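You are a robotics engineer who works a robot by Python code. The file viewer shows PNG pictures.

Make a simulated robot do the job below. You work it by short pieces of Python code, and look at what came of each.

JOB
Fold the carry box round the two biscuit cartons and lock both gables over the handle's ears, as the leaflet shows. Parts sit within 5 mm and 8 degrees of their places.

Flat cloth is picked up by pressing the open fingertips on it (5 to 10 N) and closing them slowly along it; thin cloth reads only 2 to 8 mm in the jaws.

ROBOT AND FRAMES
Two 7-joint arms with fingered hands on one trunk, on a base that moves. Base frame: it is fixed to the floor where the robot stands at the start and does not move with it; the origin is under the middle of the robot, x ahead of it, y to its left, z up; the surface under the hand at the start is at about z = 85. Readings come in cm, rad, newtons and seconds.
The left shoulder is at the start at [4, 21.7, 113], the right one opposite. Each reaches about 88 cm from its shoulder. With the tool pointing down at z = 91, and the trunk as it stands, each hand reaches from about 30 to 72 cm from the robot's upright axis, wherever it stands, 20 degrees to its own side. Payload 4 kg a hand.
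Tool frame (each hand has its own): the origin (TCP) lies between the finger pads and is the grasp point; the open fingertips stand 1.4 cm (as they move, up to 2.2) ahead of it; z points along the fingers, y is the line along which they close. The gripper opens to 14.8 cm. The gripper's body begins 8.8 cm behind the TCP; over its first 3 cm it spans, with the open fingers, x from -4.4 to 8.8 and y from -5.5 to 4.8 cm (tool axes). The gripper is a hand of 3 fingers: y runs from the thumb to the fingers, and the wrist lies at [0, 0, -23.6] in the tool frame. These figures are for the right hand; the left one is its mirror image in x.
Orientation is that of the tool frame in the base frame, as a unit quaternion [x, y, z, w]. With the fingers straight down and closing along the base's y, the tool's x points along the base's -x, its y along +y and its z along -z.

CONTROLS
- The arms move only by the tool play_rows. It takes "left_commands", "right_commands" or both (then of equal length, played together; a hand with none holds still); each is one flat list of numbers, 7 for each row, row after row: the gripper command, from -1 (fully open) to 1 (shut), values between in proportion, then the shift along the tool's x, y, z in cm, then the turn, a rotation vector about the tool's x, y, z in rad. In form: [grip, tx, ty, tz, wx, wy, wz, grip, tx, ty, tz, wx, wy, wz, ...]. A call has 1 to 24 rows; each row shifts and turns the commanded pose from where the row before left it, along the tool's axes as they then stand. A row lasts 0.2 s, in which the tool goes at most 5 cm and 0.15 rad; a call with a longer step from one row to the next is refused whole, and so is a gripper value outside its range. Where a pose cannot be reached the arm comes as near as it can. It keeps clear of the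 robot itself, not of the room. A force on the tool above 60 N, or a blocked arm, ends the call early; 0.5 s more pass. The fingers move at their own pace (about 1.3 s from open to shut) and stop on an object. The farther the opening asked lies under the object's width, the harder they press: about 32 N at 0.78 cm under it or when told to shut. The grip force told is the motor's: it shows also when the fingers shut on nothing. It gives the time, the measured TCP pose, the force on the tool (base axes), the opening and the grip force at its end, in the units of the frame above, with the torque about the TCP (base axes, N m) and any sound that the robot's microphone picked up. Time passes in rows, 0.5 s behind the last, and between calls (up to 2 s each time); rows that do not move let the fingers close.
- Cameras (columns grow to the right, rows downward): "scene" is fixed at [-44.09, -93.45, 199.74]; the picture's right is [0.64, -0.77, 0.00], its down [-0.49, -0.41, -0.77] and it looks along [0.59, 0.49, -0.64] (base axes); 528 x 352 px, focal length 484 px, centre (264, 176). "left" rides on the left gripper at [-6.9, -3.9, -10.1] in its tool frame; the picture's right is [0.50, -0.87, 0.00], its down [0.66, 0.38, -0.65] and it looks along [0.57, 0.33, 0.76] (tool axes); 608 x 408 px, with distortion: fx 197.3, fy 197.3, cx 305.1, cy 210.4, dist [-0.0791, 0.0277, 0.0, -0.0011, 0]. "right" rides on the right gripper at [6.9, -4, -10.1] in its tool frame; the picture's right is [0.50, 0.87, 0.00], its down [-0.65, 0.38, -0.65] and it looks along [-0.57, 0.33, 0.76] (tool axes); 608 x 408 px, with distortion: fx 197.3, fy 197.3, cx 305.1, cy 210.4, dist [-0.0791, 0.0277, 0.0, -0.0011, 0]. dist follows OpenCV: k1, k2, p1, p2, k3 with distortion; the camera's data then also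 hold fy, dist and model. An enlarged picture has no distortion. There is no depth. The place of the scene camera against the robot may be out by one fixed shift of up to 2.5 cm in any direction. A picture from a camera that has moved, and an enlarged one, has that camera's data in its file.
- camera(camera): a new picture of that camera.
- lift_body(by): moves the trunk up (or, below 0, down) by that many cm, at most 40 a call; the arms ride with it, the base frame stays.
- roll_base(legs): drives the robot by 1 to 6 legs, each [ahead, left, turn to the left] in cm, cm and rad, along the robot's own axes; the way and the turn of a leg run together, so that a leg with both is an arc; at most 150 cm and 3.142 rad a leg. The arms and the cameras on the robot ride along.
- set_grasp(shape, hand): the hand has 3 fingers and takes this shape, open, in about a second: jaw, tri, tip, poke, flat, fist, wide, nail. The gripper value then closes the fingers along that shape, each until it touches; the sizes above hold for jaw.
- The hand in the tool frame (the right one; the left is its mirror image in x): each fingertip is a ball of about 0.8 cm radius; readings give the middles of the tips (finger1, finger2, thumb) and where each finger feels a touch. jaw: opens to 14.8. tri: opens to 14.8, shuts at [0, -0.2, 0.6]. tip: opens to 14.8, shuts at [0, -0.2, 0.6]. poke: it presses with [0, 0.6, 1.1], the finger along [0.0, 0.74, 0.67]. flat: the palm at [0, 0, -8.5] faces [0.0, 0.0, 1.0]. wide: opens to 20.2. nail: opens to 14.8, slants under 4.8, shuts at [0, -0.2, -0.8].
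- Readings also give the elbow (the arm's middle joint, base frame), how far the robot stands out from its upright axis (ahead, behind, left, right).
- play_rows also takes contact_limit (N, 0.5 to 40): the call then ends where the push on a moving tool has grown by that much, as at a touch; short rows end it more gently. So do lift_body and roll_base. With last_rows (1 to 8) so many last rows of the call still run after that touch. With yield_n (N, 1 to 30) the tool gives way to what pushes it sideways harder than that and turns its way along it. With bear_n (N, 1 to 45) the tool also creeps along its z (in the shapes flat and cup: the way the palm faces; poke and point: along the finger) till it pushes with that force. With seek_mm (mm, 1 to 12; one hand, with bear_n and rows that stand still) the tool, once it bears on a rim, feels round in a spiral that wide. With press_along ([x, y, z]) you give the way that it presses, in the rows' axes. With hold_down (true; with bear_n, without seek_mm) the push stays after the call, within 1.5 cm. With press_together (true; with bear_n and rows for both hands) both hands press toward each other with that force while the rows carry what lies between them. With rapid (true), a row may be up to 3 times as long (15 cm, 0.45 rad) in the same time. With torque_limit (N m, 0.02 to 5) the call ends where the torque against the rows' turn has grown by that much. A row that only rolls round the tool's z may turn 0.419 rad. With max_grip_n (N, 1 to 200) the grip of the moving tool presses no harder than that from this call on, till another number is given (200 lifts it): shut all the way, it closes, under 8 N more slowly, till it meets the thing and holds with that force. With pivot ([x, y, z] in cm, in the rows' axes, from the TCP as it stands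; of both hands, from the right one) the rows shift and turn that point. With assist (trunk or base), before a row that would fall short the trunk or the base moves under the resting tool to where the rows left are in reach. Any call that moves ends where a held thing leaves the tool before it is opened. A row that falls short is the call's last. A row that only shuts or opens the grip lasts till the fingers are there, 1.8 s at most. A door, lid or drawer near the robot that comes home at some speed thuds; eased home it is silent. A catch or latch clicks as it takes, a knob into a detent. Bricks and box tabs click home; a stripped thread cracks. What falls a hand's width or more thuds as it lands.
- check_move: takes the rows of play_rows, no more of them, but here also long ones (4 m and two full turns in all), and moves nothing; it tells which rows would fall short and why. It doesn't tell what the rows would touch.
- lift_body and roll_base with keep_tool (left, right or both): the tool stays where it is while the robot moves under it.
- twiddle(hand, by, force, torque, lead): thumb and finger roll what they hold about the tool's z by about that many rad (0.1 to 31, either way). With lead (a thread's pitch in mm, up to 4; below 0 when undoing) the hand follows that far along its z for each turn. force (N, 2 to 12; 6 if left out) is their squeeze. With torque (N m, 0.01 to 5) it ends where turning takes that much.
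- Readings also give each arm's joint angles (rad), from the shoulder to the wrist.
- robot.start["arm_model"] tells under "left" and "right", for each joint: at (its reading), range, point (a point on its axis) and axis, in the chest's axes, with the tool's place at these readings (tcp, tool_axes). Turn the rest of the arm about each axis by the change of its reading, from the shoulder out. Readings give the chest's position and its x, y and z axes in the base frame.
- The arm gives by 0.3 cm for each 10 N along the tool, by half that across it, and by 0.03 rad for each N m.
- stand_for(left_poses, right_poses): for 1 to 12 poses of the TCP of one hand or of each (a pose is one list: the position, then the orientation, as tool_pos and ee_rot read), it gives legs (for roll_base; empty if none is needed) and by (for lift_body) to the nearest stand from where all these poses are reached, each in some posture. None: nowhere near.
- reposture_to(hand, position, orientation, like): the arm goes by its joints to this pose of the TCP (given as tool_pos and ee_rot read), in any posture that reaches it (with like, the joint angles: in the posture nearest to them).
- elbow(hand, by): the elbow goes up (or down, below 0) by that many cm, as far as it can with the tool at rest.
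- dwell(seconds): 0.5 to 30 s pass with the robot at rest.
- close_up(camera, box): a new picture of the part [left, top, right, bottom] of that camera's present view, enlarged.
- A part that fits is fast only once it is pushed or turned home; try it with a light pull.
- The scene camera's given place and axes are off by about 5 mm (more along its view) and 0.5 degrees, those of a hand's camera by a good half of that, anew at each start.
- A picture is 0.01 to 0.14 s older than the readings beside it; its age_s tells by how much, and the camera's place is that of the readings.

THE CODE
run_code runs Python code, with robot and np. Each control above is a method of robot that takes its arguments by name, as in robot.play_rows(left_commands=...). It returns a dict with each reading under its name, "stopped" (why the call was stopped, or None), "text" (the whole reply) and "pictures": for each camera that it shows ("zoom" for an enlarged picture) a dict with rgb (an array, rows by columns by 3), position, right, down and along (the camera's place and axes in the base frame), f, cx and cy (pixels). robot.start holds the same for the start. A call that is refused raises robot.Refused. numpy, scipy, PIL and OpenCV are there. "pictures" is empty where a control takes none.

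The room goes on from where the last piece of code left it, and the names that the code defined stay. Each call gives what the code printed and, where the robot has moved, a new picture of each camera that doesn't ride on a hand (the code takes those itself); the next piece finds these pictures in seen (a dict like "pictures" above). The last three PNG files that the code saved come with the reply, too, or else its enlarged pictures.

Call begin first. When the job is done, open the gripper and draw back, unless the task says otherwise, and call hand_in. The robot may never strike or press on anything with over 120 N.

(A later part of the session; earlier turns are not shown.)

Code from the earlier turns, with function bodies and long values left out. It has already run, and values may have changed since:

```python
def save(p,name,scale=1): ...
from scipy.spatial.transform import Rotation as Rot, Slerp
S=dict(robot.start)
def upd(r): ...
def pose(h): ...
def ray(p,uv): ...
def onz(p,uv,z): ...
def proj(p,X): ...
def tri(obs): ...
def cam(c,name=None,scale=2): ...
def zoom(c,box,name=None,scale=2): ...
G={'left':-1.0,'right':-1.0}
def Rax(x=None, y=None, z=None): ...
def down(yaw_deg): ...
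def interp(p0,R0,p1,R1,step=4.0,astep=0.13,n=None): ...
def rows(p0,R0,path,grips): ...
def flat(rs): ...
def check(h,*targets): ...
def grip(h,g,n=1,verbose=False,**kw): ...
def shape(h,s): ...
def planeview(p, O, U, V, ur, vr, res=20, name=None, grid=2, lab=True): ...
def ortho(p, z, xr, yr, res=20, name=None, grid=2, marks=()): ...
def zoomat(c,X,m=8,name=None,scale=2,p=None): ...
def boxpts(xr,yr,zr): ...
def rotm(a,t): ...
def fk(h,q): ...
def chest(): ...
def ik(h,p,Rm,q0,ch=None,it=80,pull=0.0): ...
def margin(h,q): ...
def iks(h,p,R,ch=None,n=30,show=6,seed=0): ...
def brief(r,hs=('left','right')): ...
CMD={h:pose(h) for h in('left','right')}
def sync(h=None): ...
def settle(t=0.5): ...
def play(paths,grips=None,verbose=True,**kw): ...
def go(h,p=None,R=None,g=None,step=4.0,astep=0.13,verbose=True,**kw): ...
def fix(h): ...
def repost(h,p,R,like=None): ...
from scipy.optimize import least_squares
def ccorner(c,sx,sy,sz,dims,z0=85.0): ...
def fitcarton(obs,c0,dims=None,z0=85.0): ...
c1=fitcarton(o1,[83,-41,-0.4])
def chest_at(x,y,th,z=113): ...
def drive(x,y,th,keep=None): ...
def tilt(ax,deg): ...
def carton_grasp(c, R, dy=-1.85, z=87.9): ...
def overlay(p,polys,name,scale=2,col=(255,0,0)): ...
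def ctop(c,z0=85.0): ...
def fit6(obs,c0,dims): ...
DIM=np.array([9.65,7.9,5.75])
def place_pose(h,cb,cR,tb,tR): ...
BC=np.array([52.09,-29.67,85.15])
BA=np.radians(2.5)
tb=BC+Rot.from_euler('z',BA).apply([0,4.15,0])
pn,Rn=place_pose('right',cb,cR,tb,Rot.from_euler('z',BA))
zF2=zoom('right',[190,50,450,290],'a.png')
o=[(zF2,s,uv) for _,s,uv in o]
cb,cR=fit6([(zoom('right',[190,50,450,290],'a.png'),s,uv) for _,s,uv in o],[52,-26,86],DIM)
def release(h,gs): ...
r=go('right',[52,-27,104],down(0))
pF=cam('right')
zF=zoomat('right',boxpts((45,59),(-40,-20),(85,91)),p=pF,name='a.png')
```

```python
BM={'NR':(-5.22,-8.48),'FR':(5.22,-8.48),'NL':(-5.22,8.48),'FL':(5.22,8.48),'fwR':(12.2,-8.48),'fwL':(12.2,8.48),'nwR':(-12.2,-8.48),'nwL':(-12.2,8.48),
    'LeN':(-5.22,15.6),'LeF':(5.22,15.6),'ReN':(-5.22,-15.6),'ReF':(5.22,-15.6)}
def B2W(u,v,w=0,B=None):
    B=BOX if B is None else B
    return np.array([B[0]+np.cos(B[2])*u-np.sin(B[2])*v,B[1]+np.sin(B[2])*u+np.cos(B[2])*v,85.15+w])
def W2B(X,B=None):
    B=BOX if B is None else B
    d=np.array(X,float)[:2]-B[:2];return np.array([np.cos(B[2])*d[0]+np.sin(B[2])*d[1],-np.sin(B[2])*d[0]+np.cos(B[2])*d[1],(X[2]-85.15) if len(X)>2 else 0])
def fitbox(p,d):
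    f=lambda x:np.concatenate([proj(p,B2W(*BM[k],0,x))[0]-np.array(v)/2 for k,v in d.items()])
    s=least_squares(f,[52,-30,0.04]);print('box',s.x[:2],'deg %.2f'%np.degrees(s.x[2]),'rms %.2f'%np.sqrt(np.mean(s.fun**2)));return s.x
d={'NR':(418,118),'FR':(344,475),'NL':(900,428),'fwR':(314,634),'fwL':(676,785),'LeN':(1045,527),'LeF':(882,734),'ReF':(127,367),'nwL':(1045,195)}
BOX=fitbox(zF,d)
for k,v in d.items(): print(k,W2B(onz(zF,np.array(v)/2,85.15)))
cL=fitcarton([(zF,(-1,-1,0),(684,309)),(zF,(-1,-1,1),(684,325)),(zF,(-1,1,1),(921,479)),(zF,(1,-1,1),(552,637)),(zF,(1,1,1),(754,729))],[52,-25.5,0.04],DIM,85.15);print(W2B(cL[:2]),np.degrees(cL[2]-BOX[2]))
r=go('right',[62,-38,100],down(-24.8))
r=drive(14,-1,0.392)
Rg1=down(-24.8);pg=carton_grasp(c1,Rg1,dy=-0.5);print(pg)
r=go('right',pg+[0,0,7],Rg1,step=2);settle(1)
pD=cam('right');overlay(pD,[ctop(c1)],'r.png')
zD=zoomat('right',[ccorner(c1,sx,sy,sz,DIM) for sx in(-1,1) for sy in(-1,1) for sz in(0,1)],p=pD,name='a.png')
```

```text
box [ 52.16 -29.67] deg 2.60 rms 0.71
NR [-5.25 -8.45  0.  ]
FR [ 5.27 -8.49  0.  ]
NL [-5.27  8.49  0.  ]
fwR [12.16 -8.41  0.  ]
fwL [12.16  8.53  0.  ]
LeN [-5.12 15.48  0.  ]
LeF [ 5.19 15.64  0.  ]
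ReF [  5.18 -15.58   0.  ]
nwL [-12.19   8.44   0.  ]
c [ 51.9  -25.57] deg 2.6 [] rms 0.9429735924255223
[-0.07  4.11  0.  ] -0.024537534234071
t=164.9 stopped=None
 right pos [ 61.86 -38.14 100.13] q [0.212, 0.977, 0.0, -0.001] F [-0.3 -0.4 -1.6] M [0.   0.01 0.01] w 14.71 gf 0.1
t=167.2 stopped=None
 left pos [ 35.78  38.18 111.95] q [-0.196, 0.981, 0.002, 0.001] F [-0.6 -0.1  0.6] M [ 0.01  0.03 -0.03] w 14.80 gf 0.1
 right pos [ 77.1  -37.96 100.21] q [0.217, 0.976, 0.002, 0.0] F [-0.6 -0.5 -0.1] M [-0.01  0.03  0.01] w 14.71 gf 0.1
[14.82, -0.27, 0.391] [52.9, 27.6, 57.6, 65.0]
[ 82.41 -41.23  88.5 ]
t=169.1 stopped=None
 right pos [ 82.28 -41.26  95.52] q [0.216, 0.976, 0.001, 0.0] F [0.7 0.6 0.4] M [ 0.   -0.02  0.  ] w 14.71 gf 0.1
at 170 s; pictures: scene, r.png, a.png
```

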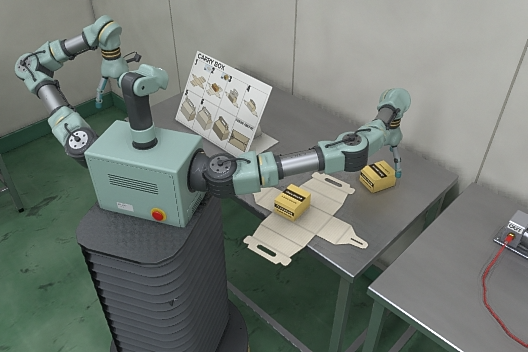

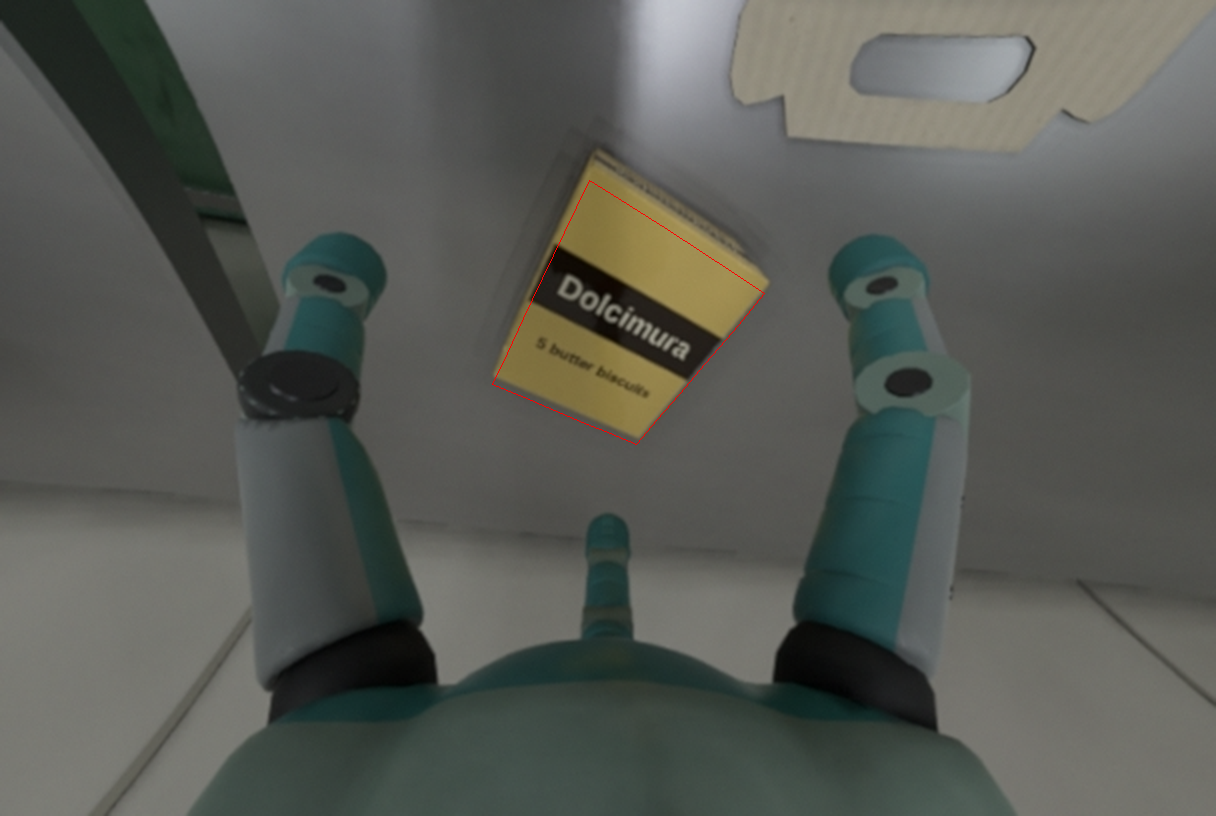

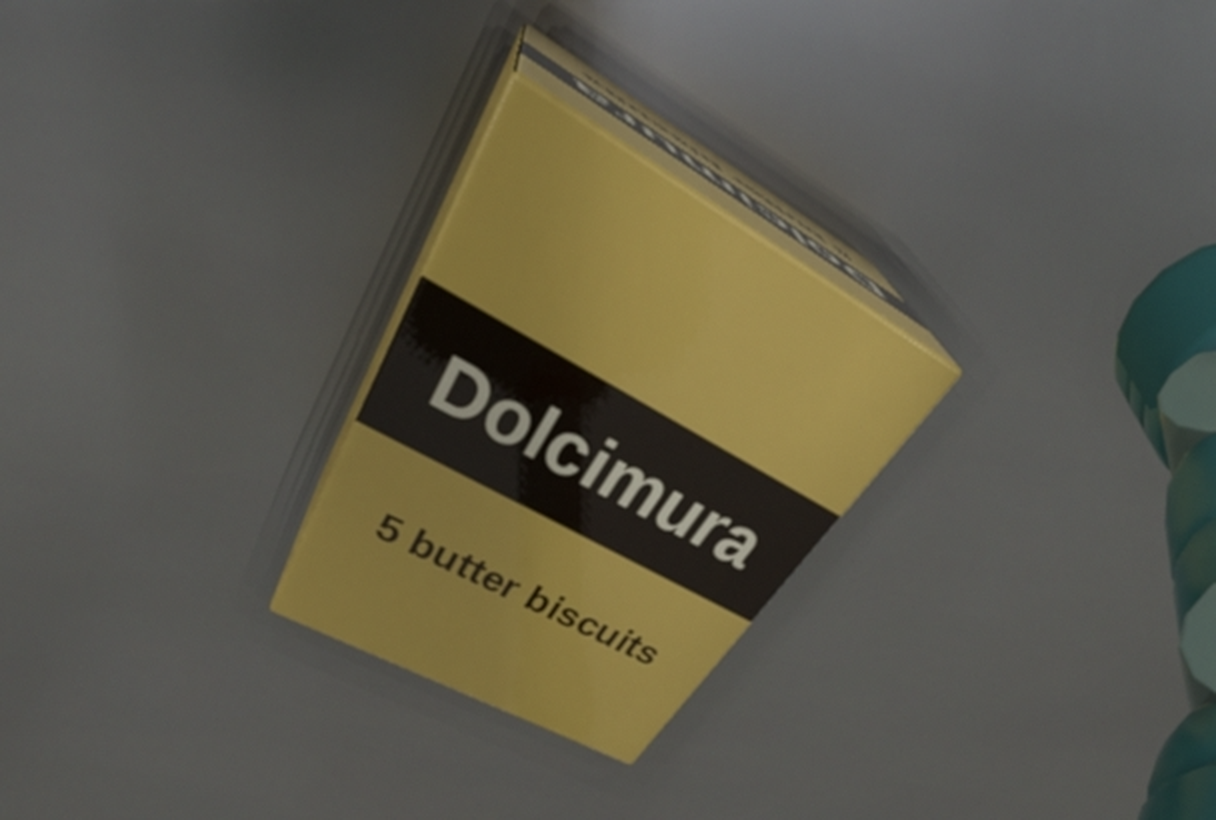

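```python
o1=[(zD,(-1,-1,0),(525,24)),(zD,(-1,-1,1),(516,74)),(zD,(-1,1,1),(962,373)),(zD,(1,-1,1),(270,608)),(zD,(1,1,1),(632,766))]
c1=fitcarton(o1,c1[:3],DIM)
Rg1=down(np.degrees(c1[2]));pg=carton_grasp(c1,Rg1,dy=-0.55);print(pg)
r=go('right',pg+[0,0,5],Rg1,step=1);fix('right')
overlay(cam('right'),[ctop(c1)],'a.png')
r=go('right',pg,Rg1,step=0.5,contact_limit=3)
if not r['bad']:
    r=grip('right',1,verbose=True,max_grip_n=12)
overlay(cam('right'),[ctop(c1)],'r.png')
```

```text
c [ 82.19 -40.7 ] deg -24.8 [] rms 0.8836350647813103
[ 81.96 -41.2   88.5 ]
t=171.3 stopped=None
 right pos [ 81.87 -41.25  93.46] q [0.216, 0.976, 0.001, 0.001] F [ 0.5  0.6 -0.4] M [ 0.05  0.   -0.01] w 14.71 gf 0.1
fix right [ 0.12  0.17 -0.02] -> [ 0.02 -0.13 -0.02] 0.005919151695747377
t=175.4 stopped=None
 right pos [ 81.94 -41.12  88.41] q [0.212, 0.977, -0.001, -0.001] F [ 0.3  0.  -0.6] M [ 0.01 -0.01  0.  ] w 14.71 gf 0.0
t=178.8 stopped=None
 right pos [ 81.94 -41.11  88.42] q [0.212, 0.977, -0.001, -0.001] F [ 0.1  0.4 -0.4] M [-0.01 -0.01  0.  ] w 9.31 gf 12.6
 right_touch: [[4.72, 2.5, 0.56], [-4.92, 2.67, 0.63], [0.08, -4.18, 0.58]]
[[5.2, 2.5, 0.58], [-5.38, 2.67, 0.63], [-0.03, -4.92, 0.54]]
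at 179 s; pictures: scene, a.png, r.png
```

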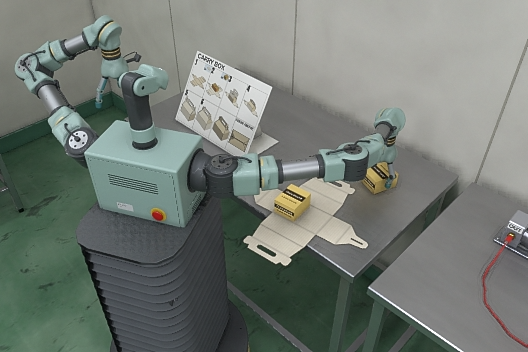

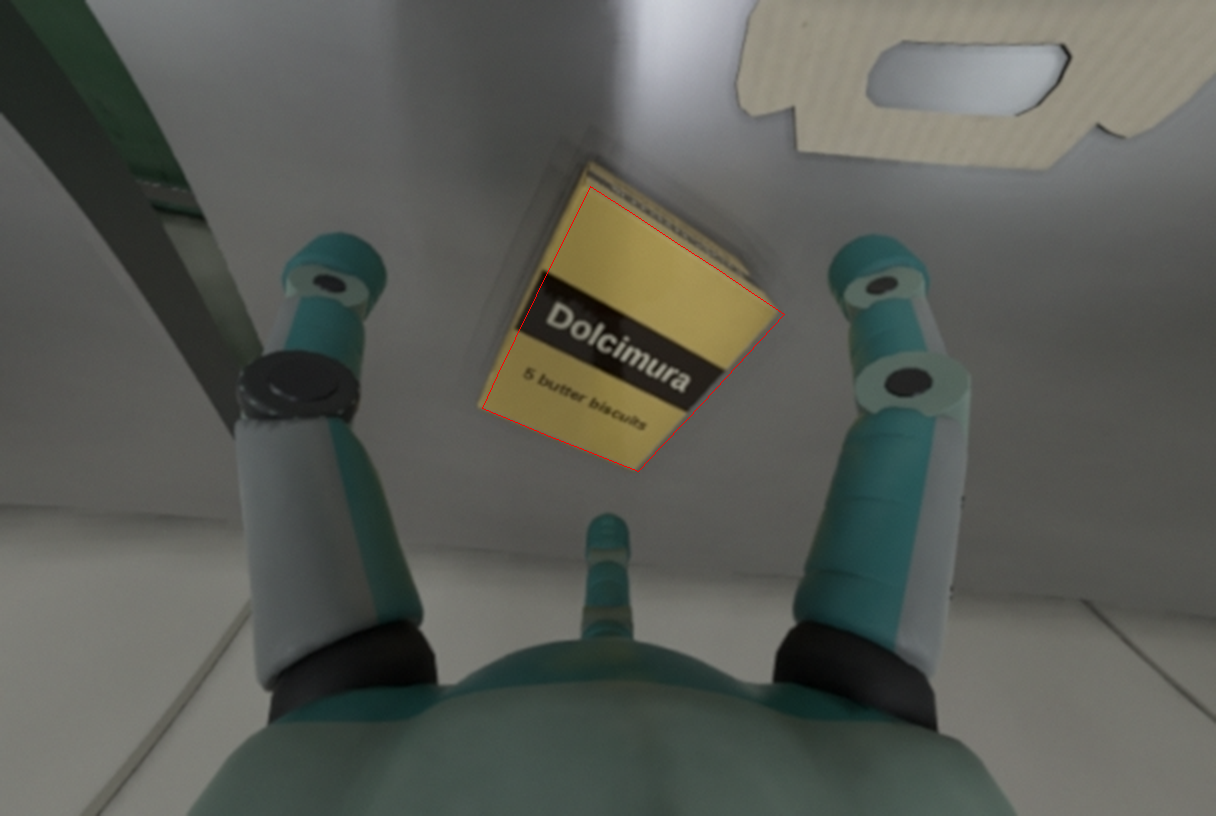

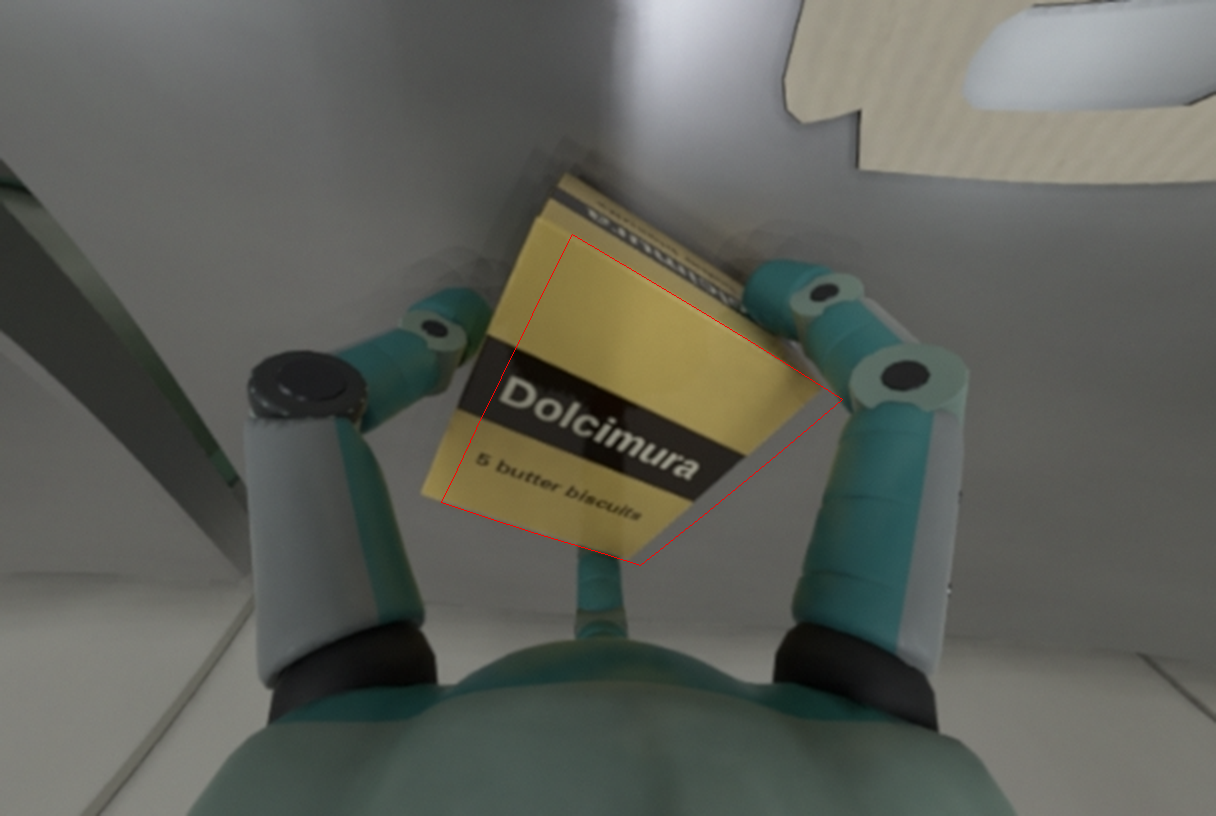

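```python
r=go('right',CMD['right'][0]+[0,0,3],step=0.6)
r=go('right',[68,-38,97],down(2.6),step=2.5)
r=drive(-1,-1,0.391)
r=go('right',[52.4,-35.0,91.5],down(2.6),step=1.5);settle()
pF=cam('right','r.png')
zF=zoom('right',[190,50,450,300],'a.png')
```

```text
t=180.3 stopped=None
 right pos [ 81.93 -41.17  91.45] q [0.212, 0.977, -0.001, 0.0] F [-0.1  0.2 -1.2] M [ 0.   -0.01 -0.01] w 9.31 gf 12.4
 right_touch: [[4.7, 2.47, 0.58], [-4.9, 2.69, 0.62], [0.01, -4.25, 0.55]]
t=182.6 stopped=None
 right pos [ 67.84 -37.95  97.02] q [-0.023, 1.0, 0.001, -0.003] F [-0.8  0.3 -0.8] M [ 0.    0.   -0.01] w 9.31 gf 12.0
 right_touch: [[4.76, 2.46, 0.63], [-4.93, 2.61, 0.58], [0.0, -4.21, 0.55]]
t=184.5 stopped=None
 left pos [ 19.75  37.48 112.11] q [-0.195, 0.981, 0.001, 0.002] F [-0.1  0.2  1. ] M [0.   0.01 0.01] w 14.80 gf 0.0
 right pos [ 51.6  -38.85  97.18] q [-0.022, 1.0, 0.0, 0.001] F [ 0.2 -0.5 -0.8] M [ 0.01  0.02 -0.02] w 9.31 gf 12.1
 right_touch: [[4.71, 2.55, 0.59], [-4.9, 2.55, 0.61], [0.04, -4.21, 0.66]]
[-1.4, -1.42, 0.386] [44.1, 27.6, 57.6, 64.8]
t=186.5 stopped=None
 right pos [ 52.32 -34.82  91.7 ] q [-0.023, 1.0, -0.001, -0.001] F [-0.1  0.2 -1.5] M [ 0.01 -0.01 -0.01] w 9.31 gf 11.8
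 right_touch: [[4.66, 2.47, 0.64], [-4.9, 2.61, 0.59], [0.05, -4.21, 0.63]]
at 187 s; pictures: scene, r.png, a.png
```

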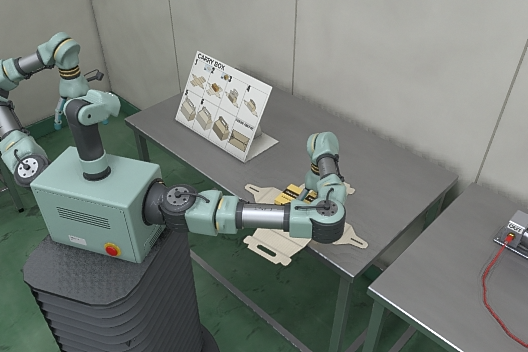

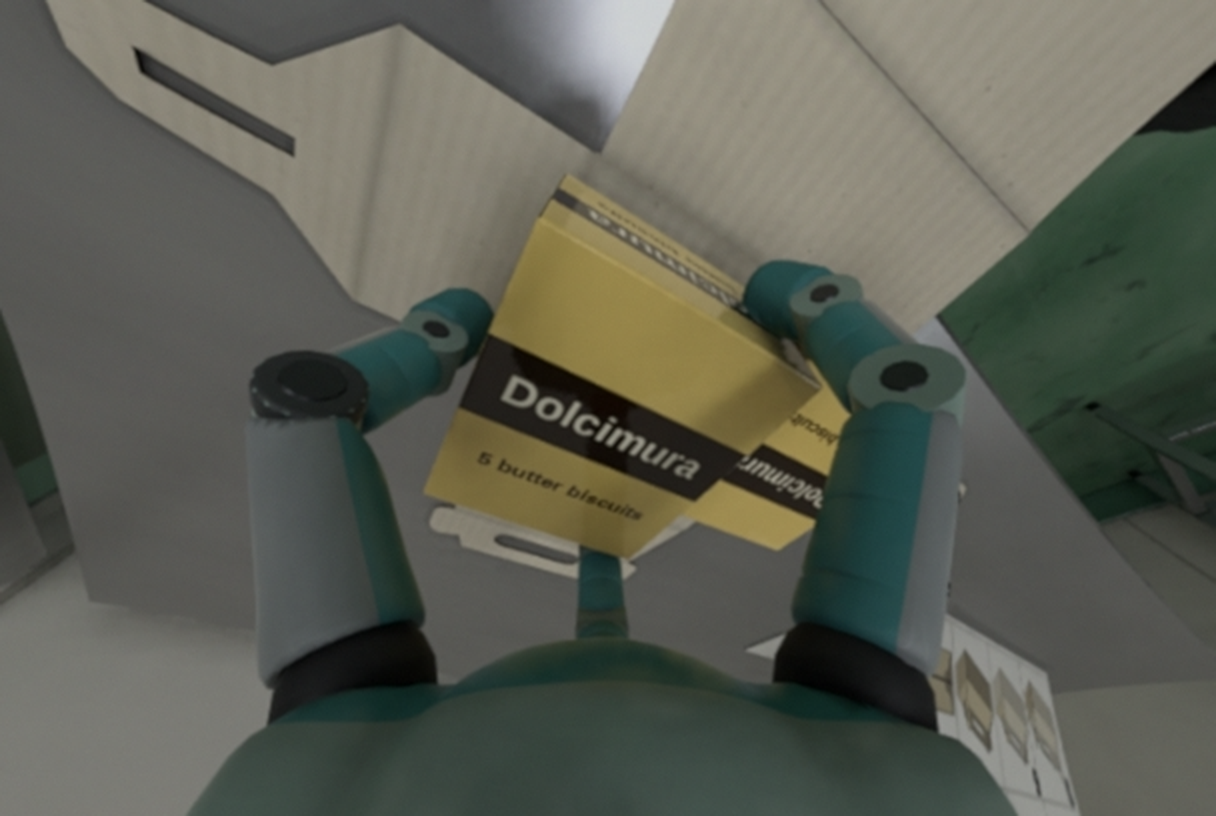

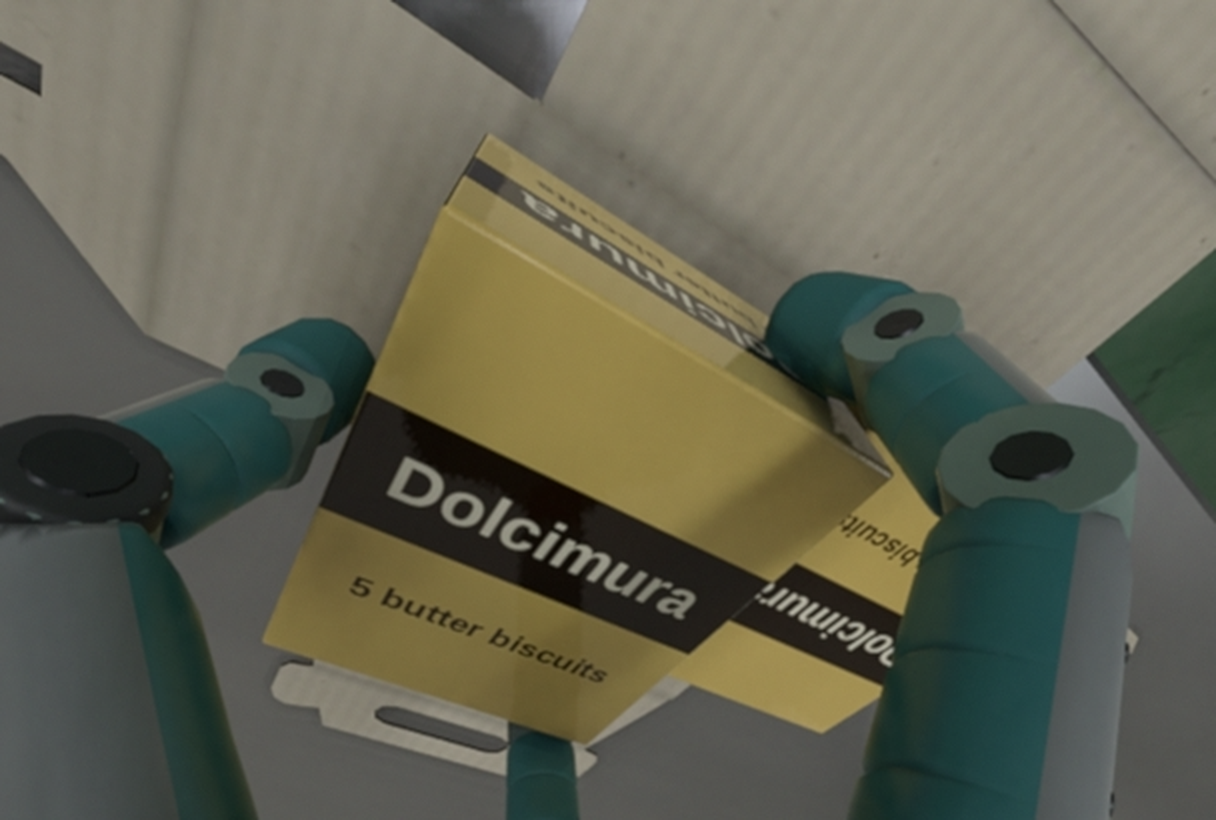

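```python
o=[(zF,(-1,-1,0),(488,133)),(zF,(-1,-1,1),(444,208)),(zF,(-1,1,1),(889,477)),(zF,(1,-1,1),(262,641)),(zF,(1,1,1),(585,743))]
cb,cR=fit6(o,[52,-35,88.3],DIM)
d={'NR':(600,153),'ReN':(401,24),'ReF':(353,298),'nwL':(1028,233)}
Bt=fitbox(pF,d)
for k,v in d.items(): print(k,W2B(onz(pF,np.array(v)/2,85.15)))
print('NR zoom',W2B(onz(zF,(539/2,98/2),85.15)),'left carton far-left top',W2B(onz(zF,(822/2,733/2),90.9)))
tb=B2W(0,-4.15,0,Bt);print(tb)
pn,Rn=place_pose('right',cb,cR,tb,Rot.from_euler('z',BOX[2]))
r=go('right',pn+[0,-0.3,0.7],Rn,step=0.6);settle()
zF2=zoom('right',[190,50,450,300],'a.png')
o=[(zF2,s,uv) for _,s,uv in o]
cb,cR=fit6(o,[52,-35,86],DIM);print(W2B(cb,Bt))
```

```text
bottom centre [ 52.56 -35.01  88.01] rot deg [0.61 0.22 2.47] rms 0.70
box [ 52.17 -29.78] deg 2.16 rms 1.59
NR [-5.38 -8.58  0.  ]
ReN [ -5.33 -15.59   0.  ]
ReF [  4.94 -15.7    0.  ]
nwL [-12.09   8.07   0.  ]
NR zoom [-5.38 -8.62  0.  ] left carton far-left top [4.69 7.9  5.75]
[ 52.32 -33.93  85.15]
t=188.3 stopped=None
 right pos [ 52.11 -34.14  89.63] q [-0.021, 1.0, -0.004, 0.001] F [-0.1 -0.7 -0.5] M [-0.02  0.05 -0.02] w 9.31 gf 12.0
 right_touch: [[4.77, 2.53, 0.66], [-4.83, 2.59, 0.58], [0.0, -4.23, 0.63]]
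bottom centre [ 52.33 -34.18  85.86] rot deg [ 0.22 -0.16  2.43] rms 0.70
[ 0.   -4.4   0.71]
at 189 s; pictures: scene, a.png
```

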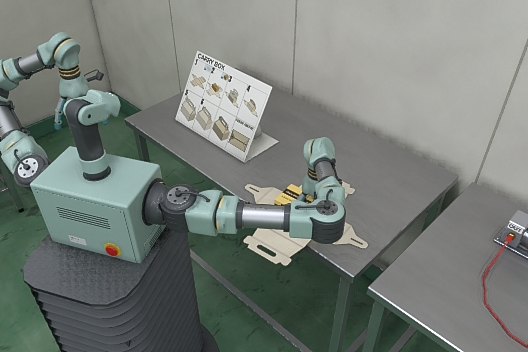

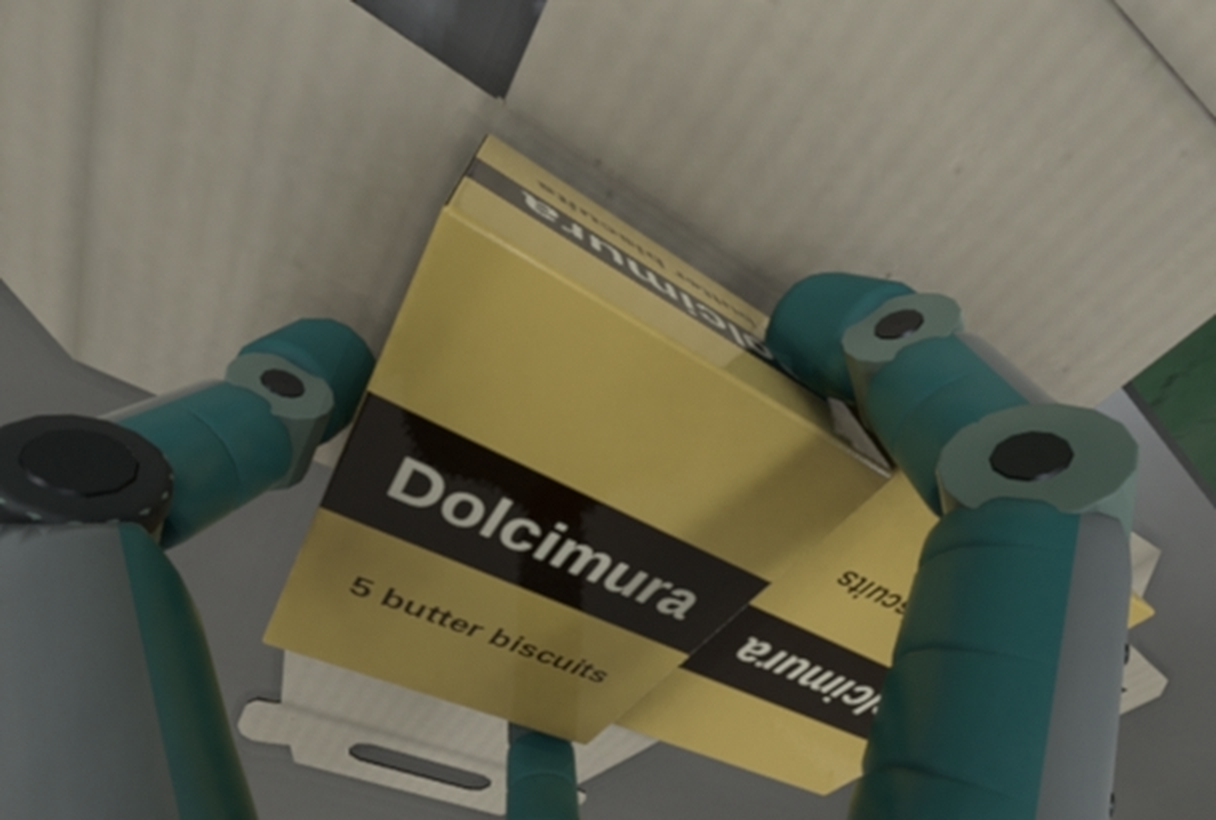

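```python
print('NR',W2B(onz(zF2,(502/2,98/2),85.15),Bt))
r=go('right',CMD['right'][0]+[-0.03,0.25,0])
r=go('right',CMD['right'][0]+[0,0,-1.3],step=0.1,contact_limit=1.5)
r=release('right',[-0.3,-0.4,-0.5,-0.6,-0.7,-0.8,-0.9,-1])
r=go('right',CMD['right'][0]+[0,0,9],step=1.5)
r=go('right',[50,-31,104],down(0));settle()
pF=cam('right')
zF=zoomat('right',boxpts((45,59),(-40,-20),(85,91)),p=pF,name='a.png')
```

```text
NR [-5.35 -8.41  0.  ]
t=189.7 stopped=None
 right pos [ 52.03 -33.91  89.46] q [-0.021, 1.0, -0.004, 0.001] F [ 0.2 -0.1 -1.5] M [ 0.02 -0.03  0.02] w 9.31 gf 12.2
 right_touch: [[4.72, 2.5, 0.59], [-4.95, 2.65, 0.56], [0.06, -4.25, 0.5]]
t=192.3 stopped=stopped in row 11 (right hand): the force on the tool changed by as much as was asked; the commanded pose now lies on the row's line, as far along as the tool got
 right pos [ 52.13 -33.79  88.65] q [-0.021, 1.0, -0.004, 0.001] F [ 0.1 -0.3 -0.5] M [-0.02  0.03 -0.05] w 9.31 gf 11.8
 right_touch: [[4.69, 2.48, 0.63], [-4.91, 2.67, 0.62], [-0.07, -4.15, 0.57]]
  ! stopped in row 11 (right hand): the force on the tool changed by as much as was asked; the commanded pose now lies on the row's line, as far along as the tool got
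t=195.7 stopped=None
 right pos [ 52.13 -33.79  88.67] q [-0.021, 1.0, -0.004, 0.002] F [ 0.1 -0.2  0.1] M [0.01 0.01 0.01] w 14.78 gf 0.1
t=197.4 stopped=None
 right pos [ 52.08 -33.85  97.65] q [-0.022, 1.0, -0.002, 0.002] F [ 0.3 -0.7 -0.4] M [-0.01 -0.02  0.02] w 14.78 gf 0.1
t=198.4 stopped=None
 right pos [ 49.63 -30.91 103.86] q [-0.003, 1.0, -0.003, 0.001] F [0.7 0.2 0.1] M [-0.01 -0.02  0.01] w 14.78 gf 0.0
at 199 s; pictures: scene, a.png
```

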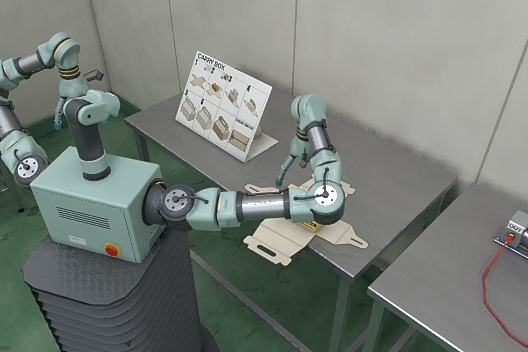

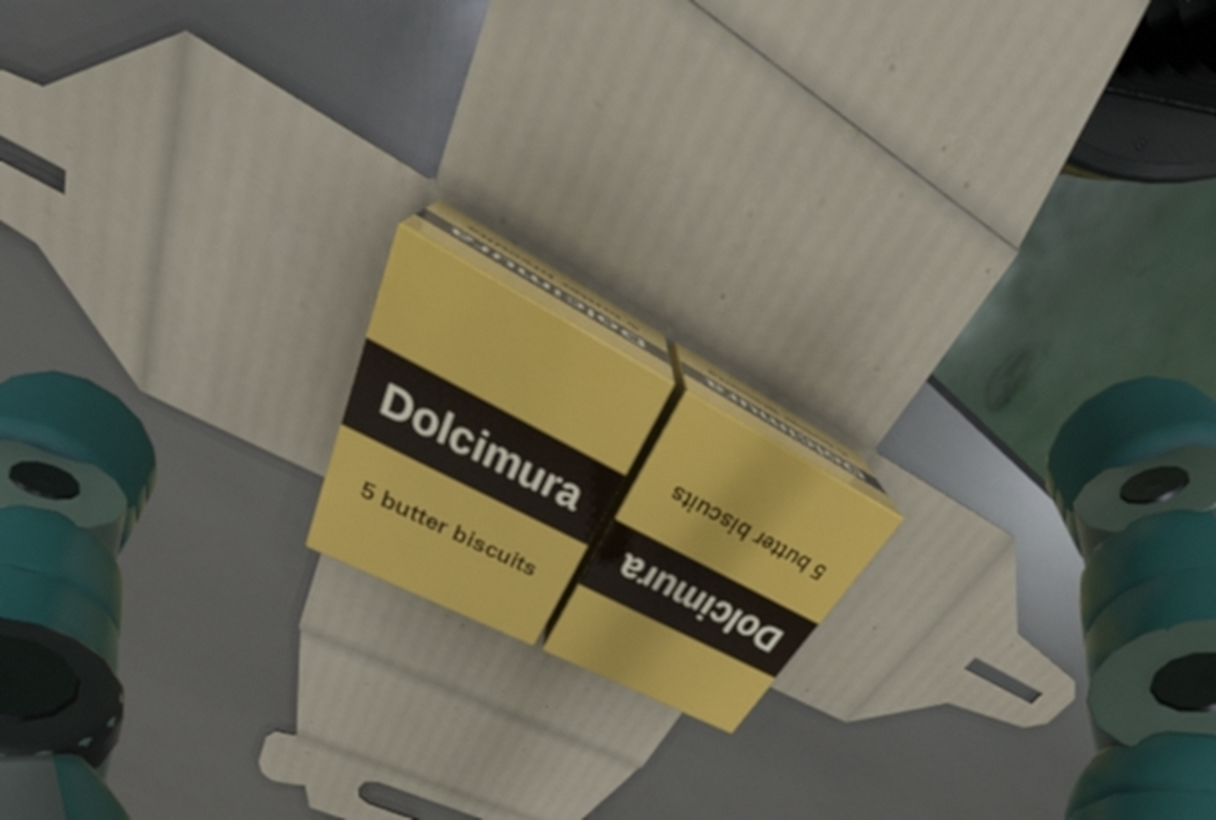

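```python
d={'NR':(433,179),'NL':(876,449),'fwR':(300,627),'fwL':(643,767),'LeN':(1012,538),'LeF':(846,721),'ReF':(141,389),'ReN':(186,31),'nwL':(1017,248)}
BOX=fitbox(zF,d)
cR_=fitcarton([(zF,(-1,-1,0),(438,201)),(zF,(-1,-1,1),(399,224)),(zF,(-1,1,1),(677,383)),(zF,(1,-1,1),(306,546)),(zF,(1,1,1),(537,644))],[52,-33.5,0.04],DIM,85.15);print(W2B(cR_[:2]),np.degrees(cR_[2]-BOX[2]))
cL=fitcarton([(zF,(-1,-1,0),(676,342)),(zF,(-1,-1,1),(686,388)),(zF,(-1,1,1),(903,517)),(zF,(1,-1,1),(544,648)),(zF,(1,1,1),(733,732))],[52,-25.5,0.04],DIM,85.15);print(W2B(cL[:2]),np.degrees(cL[2]-BOX[2]))
r=go('right',[45,-12,112],down(22))
r=drive(-4,-28,0.045)
print(pose('left'),pose('right'))
```

```text
box [ 52.26 -29.76] deg 2.56 rms 1.07
c [ 52.36 -33.92] deg 2.9 [] rms 0.7946439435862308
[-0.09 -4.15  0.  ] 0.38457182084897484
c [ 51.97 -25.66] deg 2.6 [] rms 0.6037900451026015
[-0.11  4.12  0.  ] 0.06683988722155537
t=200.8 stopped=None
 right pos [ 44.53 -12.13 111.79] q [-0.193, 0.981, -0.002, 0.003] F [ 0.1 -0.1  0.3] M [-0.02 -0.01 -0.02] w 14.78 gf 0.0
t=203.9 stopped=None
 left pos [ 28.92   2.3  111.87] q [-0.028, 1.0, 0.001, 0.0] F [0.2 0.7 0.3] M [ 0.02  0.05 -0.03] w 14.80 gf 0.1
 right pos [ 36.07 -52.69 111.87] q [-0.027, 1.0, -0.003, 0.003] F [ 0.3 -0.4 -1. ] M [-0.02 -0.01  0.04] w 14.78 gf 0.1
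[-4.29, -27.69, 0.054] [47.2, 27.6, 57.7, 56.1]
(array([ 28.91,   2.28, 111.88]), Rotation.from_matrix(array([[-1.  , -0.06, -0.  ],
                            [-0.06,  1.  ,  0.  ],
                            [-0.  ,  0.  , -1.  ]]))) (array([ 36.09, -52.72, 111.86]), Rotation.from_matrix(array([[-1.  , -0.05,  0.01],
                            [-0.05,  1.  , -0.01],
                            [-0.01, -0.01, -1.  ]])))
at 204 s; pictures: scene
```

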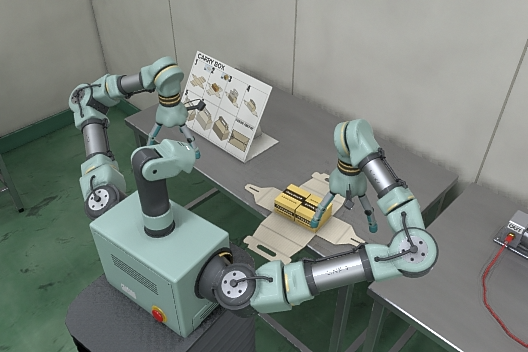

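```python
def Bv(u,v,w): return Rot.from_euler('z',BOX[2]).apply([u,v,w])
def pathcheck(h,path,q0=None,ch=None,show=True):
    q=np.array(S[h+'_joint angles']) if q0 is None else q0;out=[]
    c,C=ch or chest()
    for i,(p,R) in enumerate(path):
        q,ok=ik(h,p,R.as_matrix(),q,ch,pull=0.2)
        out.append((ok,margin(h,q),q))
        if show and (i%show==0 or i==len(path)-1 or not ok): print(i,ok,q,'m %.2f'%margin(h,q),'elb',C@fk(h,q)[2][3]+c)
    return out
Rn=Rax(z=Bv(0.1,-0.9,-0.42),y=[0,0,1])
TIPP=np.array([0,0.18,0.51])
def nearpt(th,rad=11,off=1.15,v=4.5):
    t=np.radians(th);return B2W(-5.22-rad*np.cos(t)-off*np.sin(t),v,rad*np.sin(t)-off*np.cos(t))
st=nearpt(0,off=2.0)-Rn.apply(TIPP)
pre=st+Bv(0,9,0)
path=interp(*CMD['left'],pre+[0,0,10],Rn)+interp(pre+[0,0,10],Rn,pre,Rn)+interp(pre,Rn,st,Rn)+[(nearpt(t)-Rn.apply(TIPP),Rn) for t in range(0,95,10)]
pathcheck('left',path,show=3);
iks('left',st,Rn);
```

```text
0 True [ 2.31  1.01 -1.69  2.13 -1.8   2.19 -1.29] m 0.38 elb [ 13.57  24.34 127.07]
3 True [ 2.21  1.04 -1.57  2.33 -1.86  2.   -1.35] m 0.18 elb [ 13.77  25.13 125.07]
6 True [ 2.09  1.1  -1.48  2.51 -1.97  1.8  -1.45] m 0.01 elb [ 13.55  26.23 122.29]
7 False [ 2.04  1.12 -1.46  2.51 -2.01  1.73 -1.5 ] m 0.00 elb [ 13.26  26.68 121.18]
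8 False [ 1.99  1.15 -1.45  2.51 -2.06  1.65 -1.55] m 0.00 elb [ 12.78  27.2  119.94]
9 False [ 1.92  1.19 -1.43  2.51 -2.11  1.56 -1.62] m 0.00 elb [ 12.13  27.75 118.57]
10 False [ 1.85  1.22 -1.42  2.51 -2.16  1.47 -1.69] m 0.00 elb [ 11.34  28.29 117.13]
11 False [ 1.77  1.26 -1.41  2.51 -2.2   1.37 -1.78] m 0.00 elb [ 10.48  28.77 115.69]
12 False [ 1.67  1.29 -1.39  2.51 -2.24  1.26 -1.87] m 0.00 elb [  9.65  29.14 114.35]
13 False [ 1.58  1.31 -1.37  2.51 -2.26  1.15 -1.97] m 0.00 elb [  8.98  29.39 113.15]
14 False [ 1.49  1.32 -1.36  2.51 -2.27  1.03 -2.08] m 0.00 elb [  8.56  29.51 112.14]
15 False [ 1.43  1.33 -1.37  2.51 -2.26  0.91 -2.19] m 0.00 elb [  8.42  29.54 111.37]
16 False [ 1.4   1.32 -1.43  2.51 -2.23  0.78 -2.33] m 0.00 elb [  8.56  29.48 110.93]
17 False [ 1.44  1.31 -1.54  2.51 -2.16  0.64 -2.47] m 0.00 elb [  8.98  29.36 111.01]
18 True [ 1.55  1.29 -1.72  2.49 -2.06  0.5  -2.64] m 0.03 elb [  9.74  29.15 111.78]
20 False [ 1.64  1.22 -1.92  2.37 -1.58  0.31 -3.  ] m 0.00 elb [ 12.13  28.3  112.55]
21 False [ 0.99  1.17 -1.16  2.3  -1.57  0.64 -3.  ] m 0.00 elb [ 11.57  27.54 104.33]
22 False [ 0.78  1.07 -0.88  2.24 -1.57  0.85 -3.  ] m 0.00 elb [12.09 25.87 99.78]
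23 False [ 0.7   0.98 -0.77  2.17 -1.57  1.   -3.  ] m 0.00 elb [13.03 24.16 96.98]
24 False [ 0.64  0.97 -0.8   2.13 -1.57  0.96 -3.  ] m 0.00 elb [12.18 23.84 95.65]
25 False [ 0.57  0.94 -0.81  2.08 -1.57  0.94 -3.  ] m 0.00 elb [11.38 23.3  94.15]
26 False [ 0.51  0.91 -0.81  2.02 -1.57  0.93 -3.  ] m 0.00 elb [10.59 22.53 92.49]
27 False [ 0.66  0.91 -1.03  2.04 -1.57  0.77 -3.  ] m 0.00 elb [13.33 22.25 93.98]
28 False [ 0.85  0.88 -1.29  2.06 -1.57  0.58 -3.  ] m 0.00 elb [16.76 21.64 96.26]
29 False [ 1.12  0.82 -1.66  2.07 -1.57  0.31 -3.  ] m 0.00 elb [ 21.44  20.25 100.42]
30 False [ 1.17  0.83 -1.71  2.08 -1.57  0.28 -3.  ] m 0.00 elb [ 21.9   20.35 101.59]
33 True [ 1.66  0.75 -2.17  2.13 -2.43 -0.08 -2.52] m 0.38 elb [ 25.76  18.82 113.3 ]
36 True [ 1.87  0.67 -2.3   2.05 -2.38 -0.24 -2.32] m 0.27 elb [ 26.64  16.8  119.38]
39 True [ 1.95  0.57 -2.37  1.84 -2.41 -0.45 -2.09] m 0.19 elb [ 27.96  13.93 122.11]
   [ 0.47  0.62 -0.73  2.06 -1.99  1.1   2.19] m 0.46 elbow [13.39 14.75 85.94]
   [ 0.66  0.75 -1.03  2.06  1.72 -0.8  -0.42] m 0.46 elbow [16.06 18.13 90.85]
   [ 0.35  0.48 -0.51  2.06  1.77 -1.36 -0.31] m 0.46 elbow [11.48 10.55 82.29]
   [ 1.41  0.76 -2.06  2.06  0.15  0.05  0.95] m 0.46 elbow [ 24.99  18.97 106.56]
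   [ 1.43  0.75 -2.1   2.06 -2.5  -0.07 -2.61] m 0.36 elbow [ 25.31  18.74 107.1 ]
at 204 s; pictures: none, as the robot has not moved
```

```python
r=go('right',[53,-48,100],down(0))
r=shape('right','nail');r=grip('right',0.45,verbose=True)
check('right',([62,-49,86],down(0)))
r=go('right',[61.5,-50,87],down(0),step=3);fix('right')
r=go('right',[61.5,-50,84.5],down(0),step=0.1,contact_limit=2)
r=play({'right':[CMD['right']]*4},bear_n=3);print(r['right_fingertips'])
pF=cam('right','r.png')
zs=zoomat('scene',boxpts((58,68),(-54,-43),(85,89)),name='a.png')
```

```text
t=206.7 stopped=None
 right pos [ 52.79 -48.02  99.9 ] q [-0.002, 1.0, -0.001, -0.001] F [ 0.  -0.6  0.8] M [ 0.   -0.01  0.01] w 14.78 gf 0.1
t=210.5 stopped=None
 right pos [ 52.91 -48.07 100.1 ] q [-0.002, 1.0, -0.001, -0.001] F [ 0.2 -0.4 -0.5] M [ 0.01 -0.03 -0.03] w 4.05 gf 0.0
[[2.4, 1.46, -0.97], [-2.42, 1.48, -0.86], [0.01, -2.8, -0.78]]
every row is in reach
right fingertips at the last pose, as now bent (base frame): [[59.6, -47.6, 86.8], [64.4, -47.6, 86.8], [62.0, -51.8, 86.7]]
t=212.4 stopped=None
 right pos [ 61.49 -50.21  87.15] q [-0.002, 1.0, -0.001, -0.002] F [ 0.2 -0.4 -0.2] M [ 0.02  0.   -0.01] w 4.04 gf 0.1
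fix right [-0.02  0.19 -0.11] -> [ 0.02 -0.23  0.09] 0.0074832798517056156
t=219.0 stopped=stopped in row 23 (right hand): the force on the tool changed by as much as was asked; the commanded pose now lies on the row's line, as far along as the tool got
 right pos [ 61.43 -49.8   84.9 ] q [0.003, 1.0, 0.001, 0.001] F [0.1 0.7 0.7] M [-0.03 -0.01 -0.02] w 4.08 gf 0.0
 right_touch: [[2.34, 0.89, 0.0], None, [-0.04, -2.83, -0.03]]
  ! stopped in row 23 (right hand): the force on the tool changed by as much as was asked; the commanded pose now lies on the row's line, as far along as the tool got
t=219.9 stopped=None
 right pos [ 61.41 -49.83  84.9 ] q [0.004, 1.0, 0.001, 0.001] F [ 0.8 -0.6  2.9] M [ 0.03  0.   -0.01] w 4.07 gf 0.0
 right_touch: [[2.12, 1.09, -0.05], [-2.03, 1.1, 0.0], [0.01, -2.95, 0.01]]
[[2.39, 1.42, -0.79], [-2.39, 1.48, -0.77], [-0.03, -2.88, -0.82]]
at 220 s; pictures: scene, r.png, a.png
```

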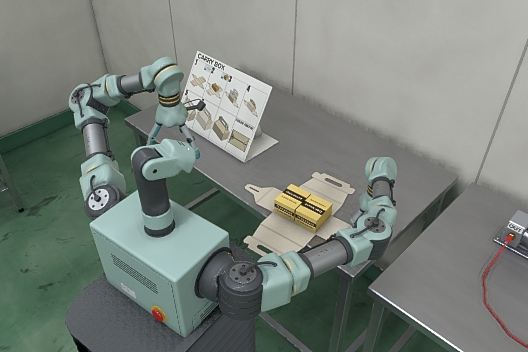

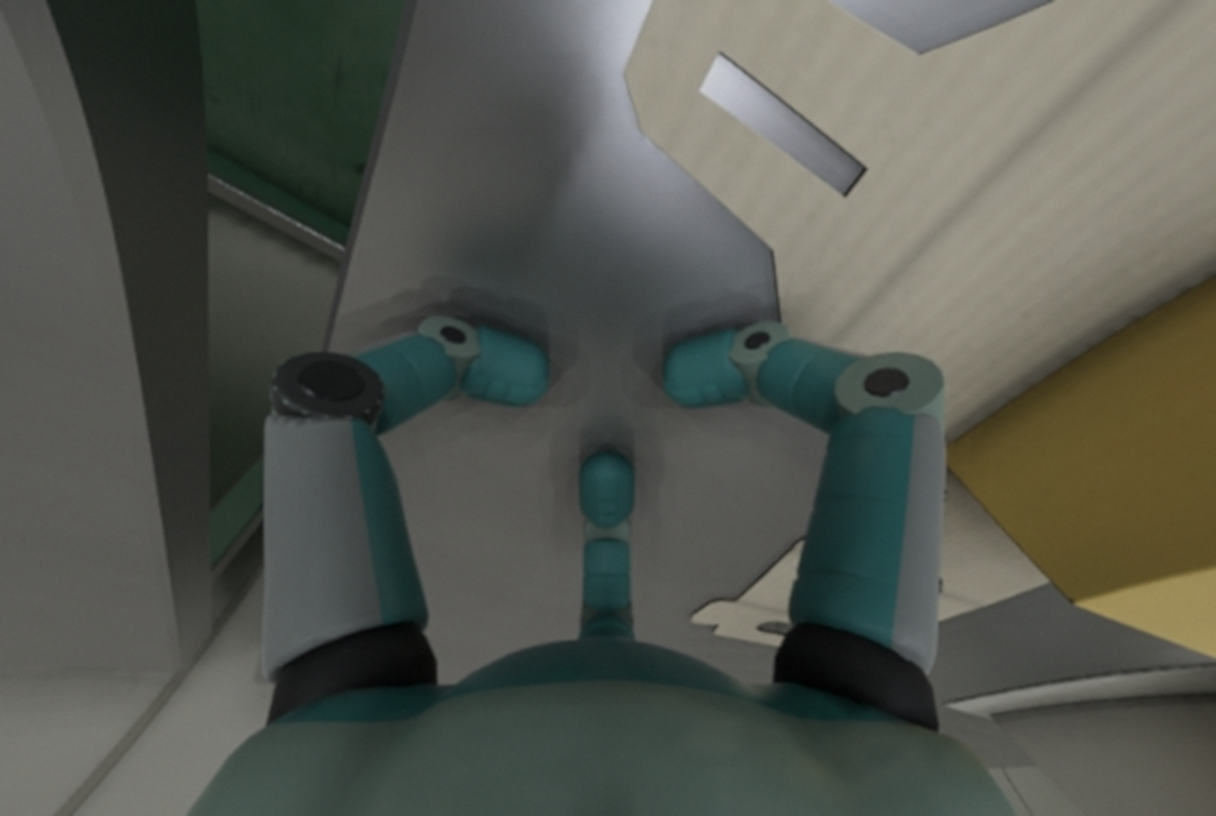

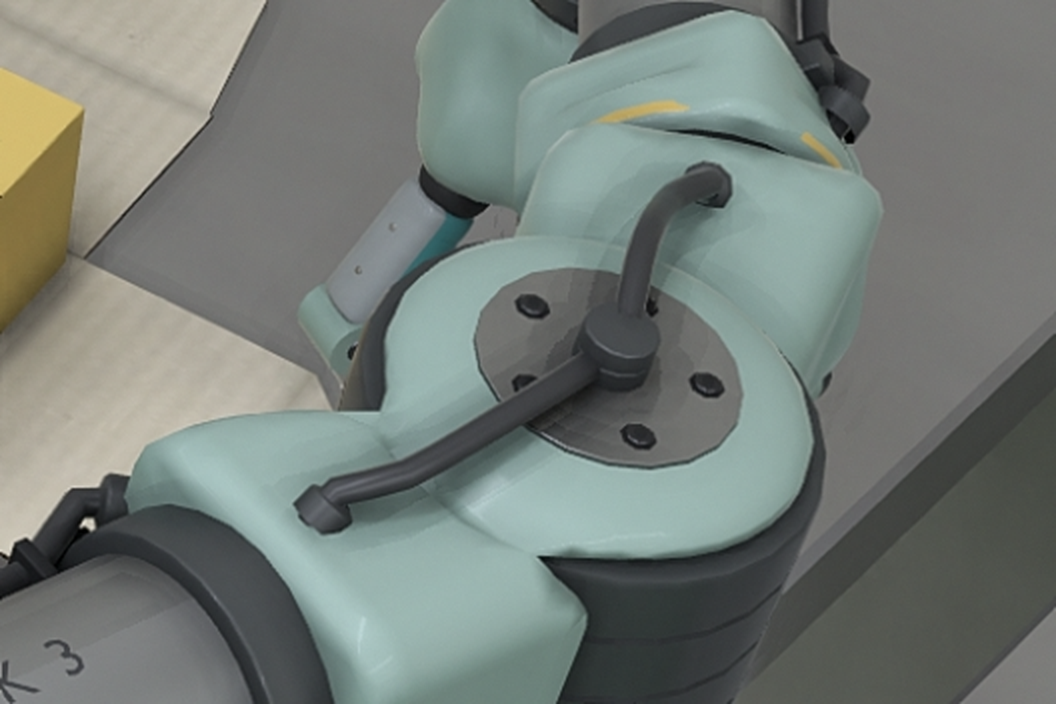

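```python
r=go('right',CMD['right'][0]+[0,0,2],step=1)
r=grip('right',0.37,verbose=True)
Rr=down(np.degrees(BOX[2]))
r=go('right',B2W(0,-22.4,1.0),Rr,step=2);fix('right')
pF=cam('right')
zF=zoom('right',[200,110,410,270],'a.png')
print(W2B(pose('right')[0]))
```

```text
t=221.0 stopped=None
 right pos [ 61.36 -49.84  86.67] q [0.004, 1.0, 0.002, 0.001] F [ 0.1 -0.2  0.4] M [ 0.   -0.04  0.03] w 4.04 gf 0.0
t=221.5 stopped=None
 right pos [ 61.37 -49.82  86.71] q [0.003, 1.0, 0.003, 0.001] F [-0.1 -1.3 -0.2] M [ 0.    0.01 -0.01] w 4.80 gf 0.1
[[2.79, 1.48, -0.74], [-2.69, 1.51, -0.84], [-0.02, -3.06, -0.79]]
t=223.1 stopped=None
 right pos [ 53.07 -52.06  86.08] q [-0.023, 1.0, 0.001, 0.0] F [ 0.4 -0.1 -0.3] M [ 0.    0.02 -0.01] w 4.83 gf 0.0
fix right [ 0.21 -0.07  0.07] -> [-0.01 -0.13  0.03] 0.004660993241369005
[  0.01 -22.27   0.97]
at 225 s; pictures: scene, a.png
```

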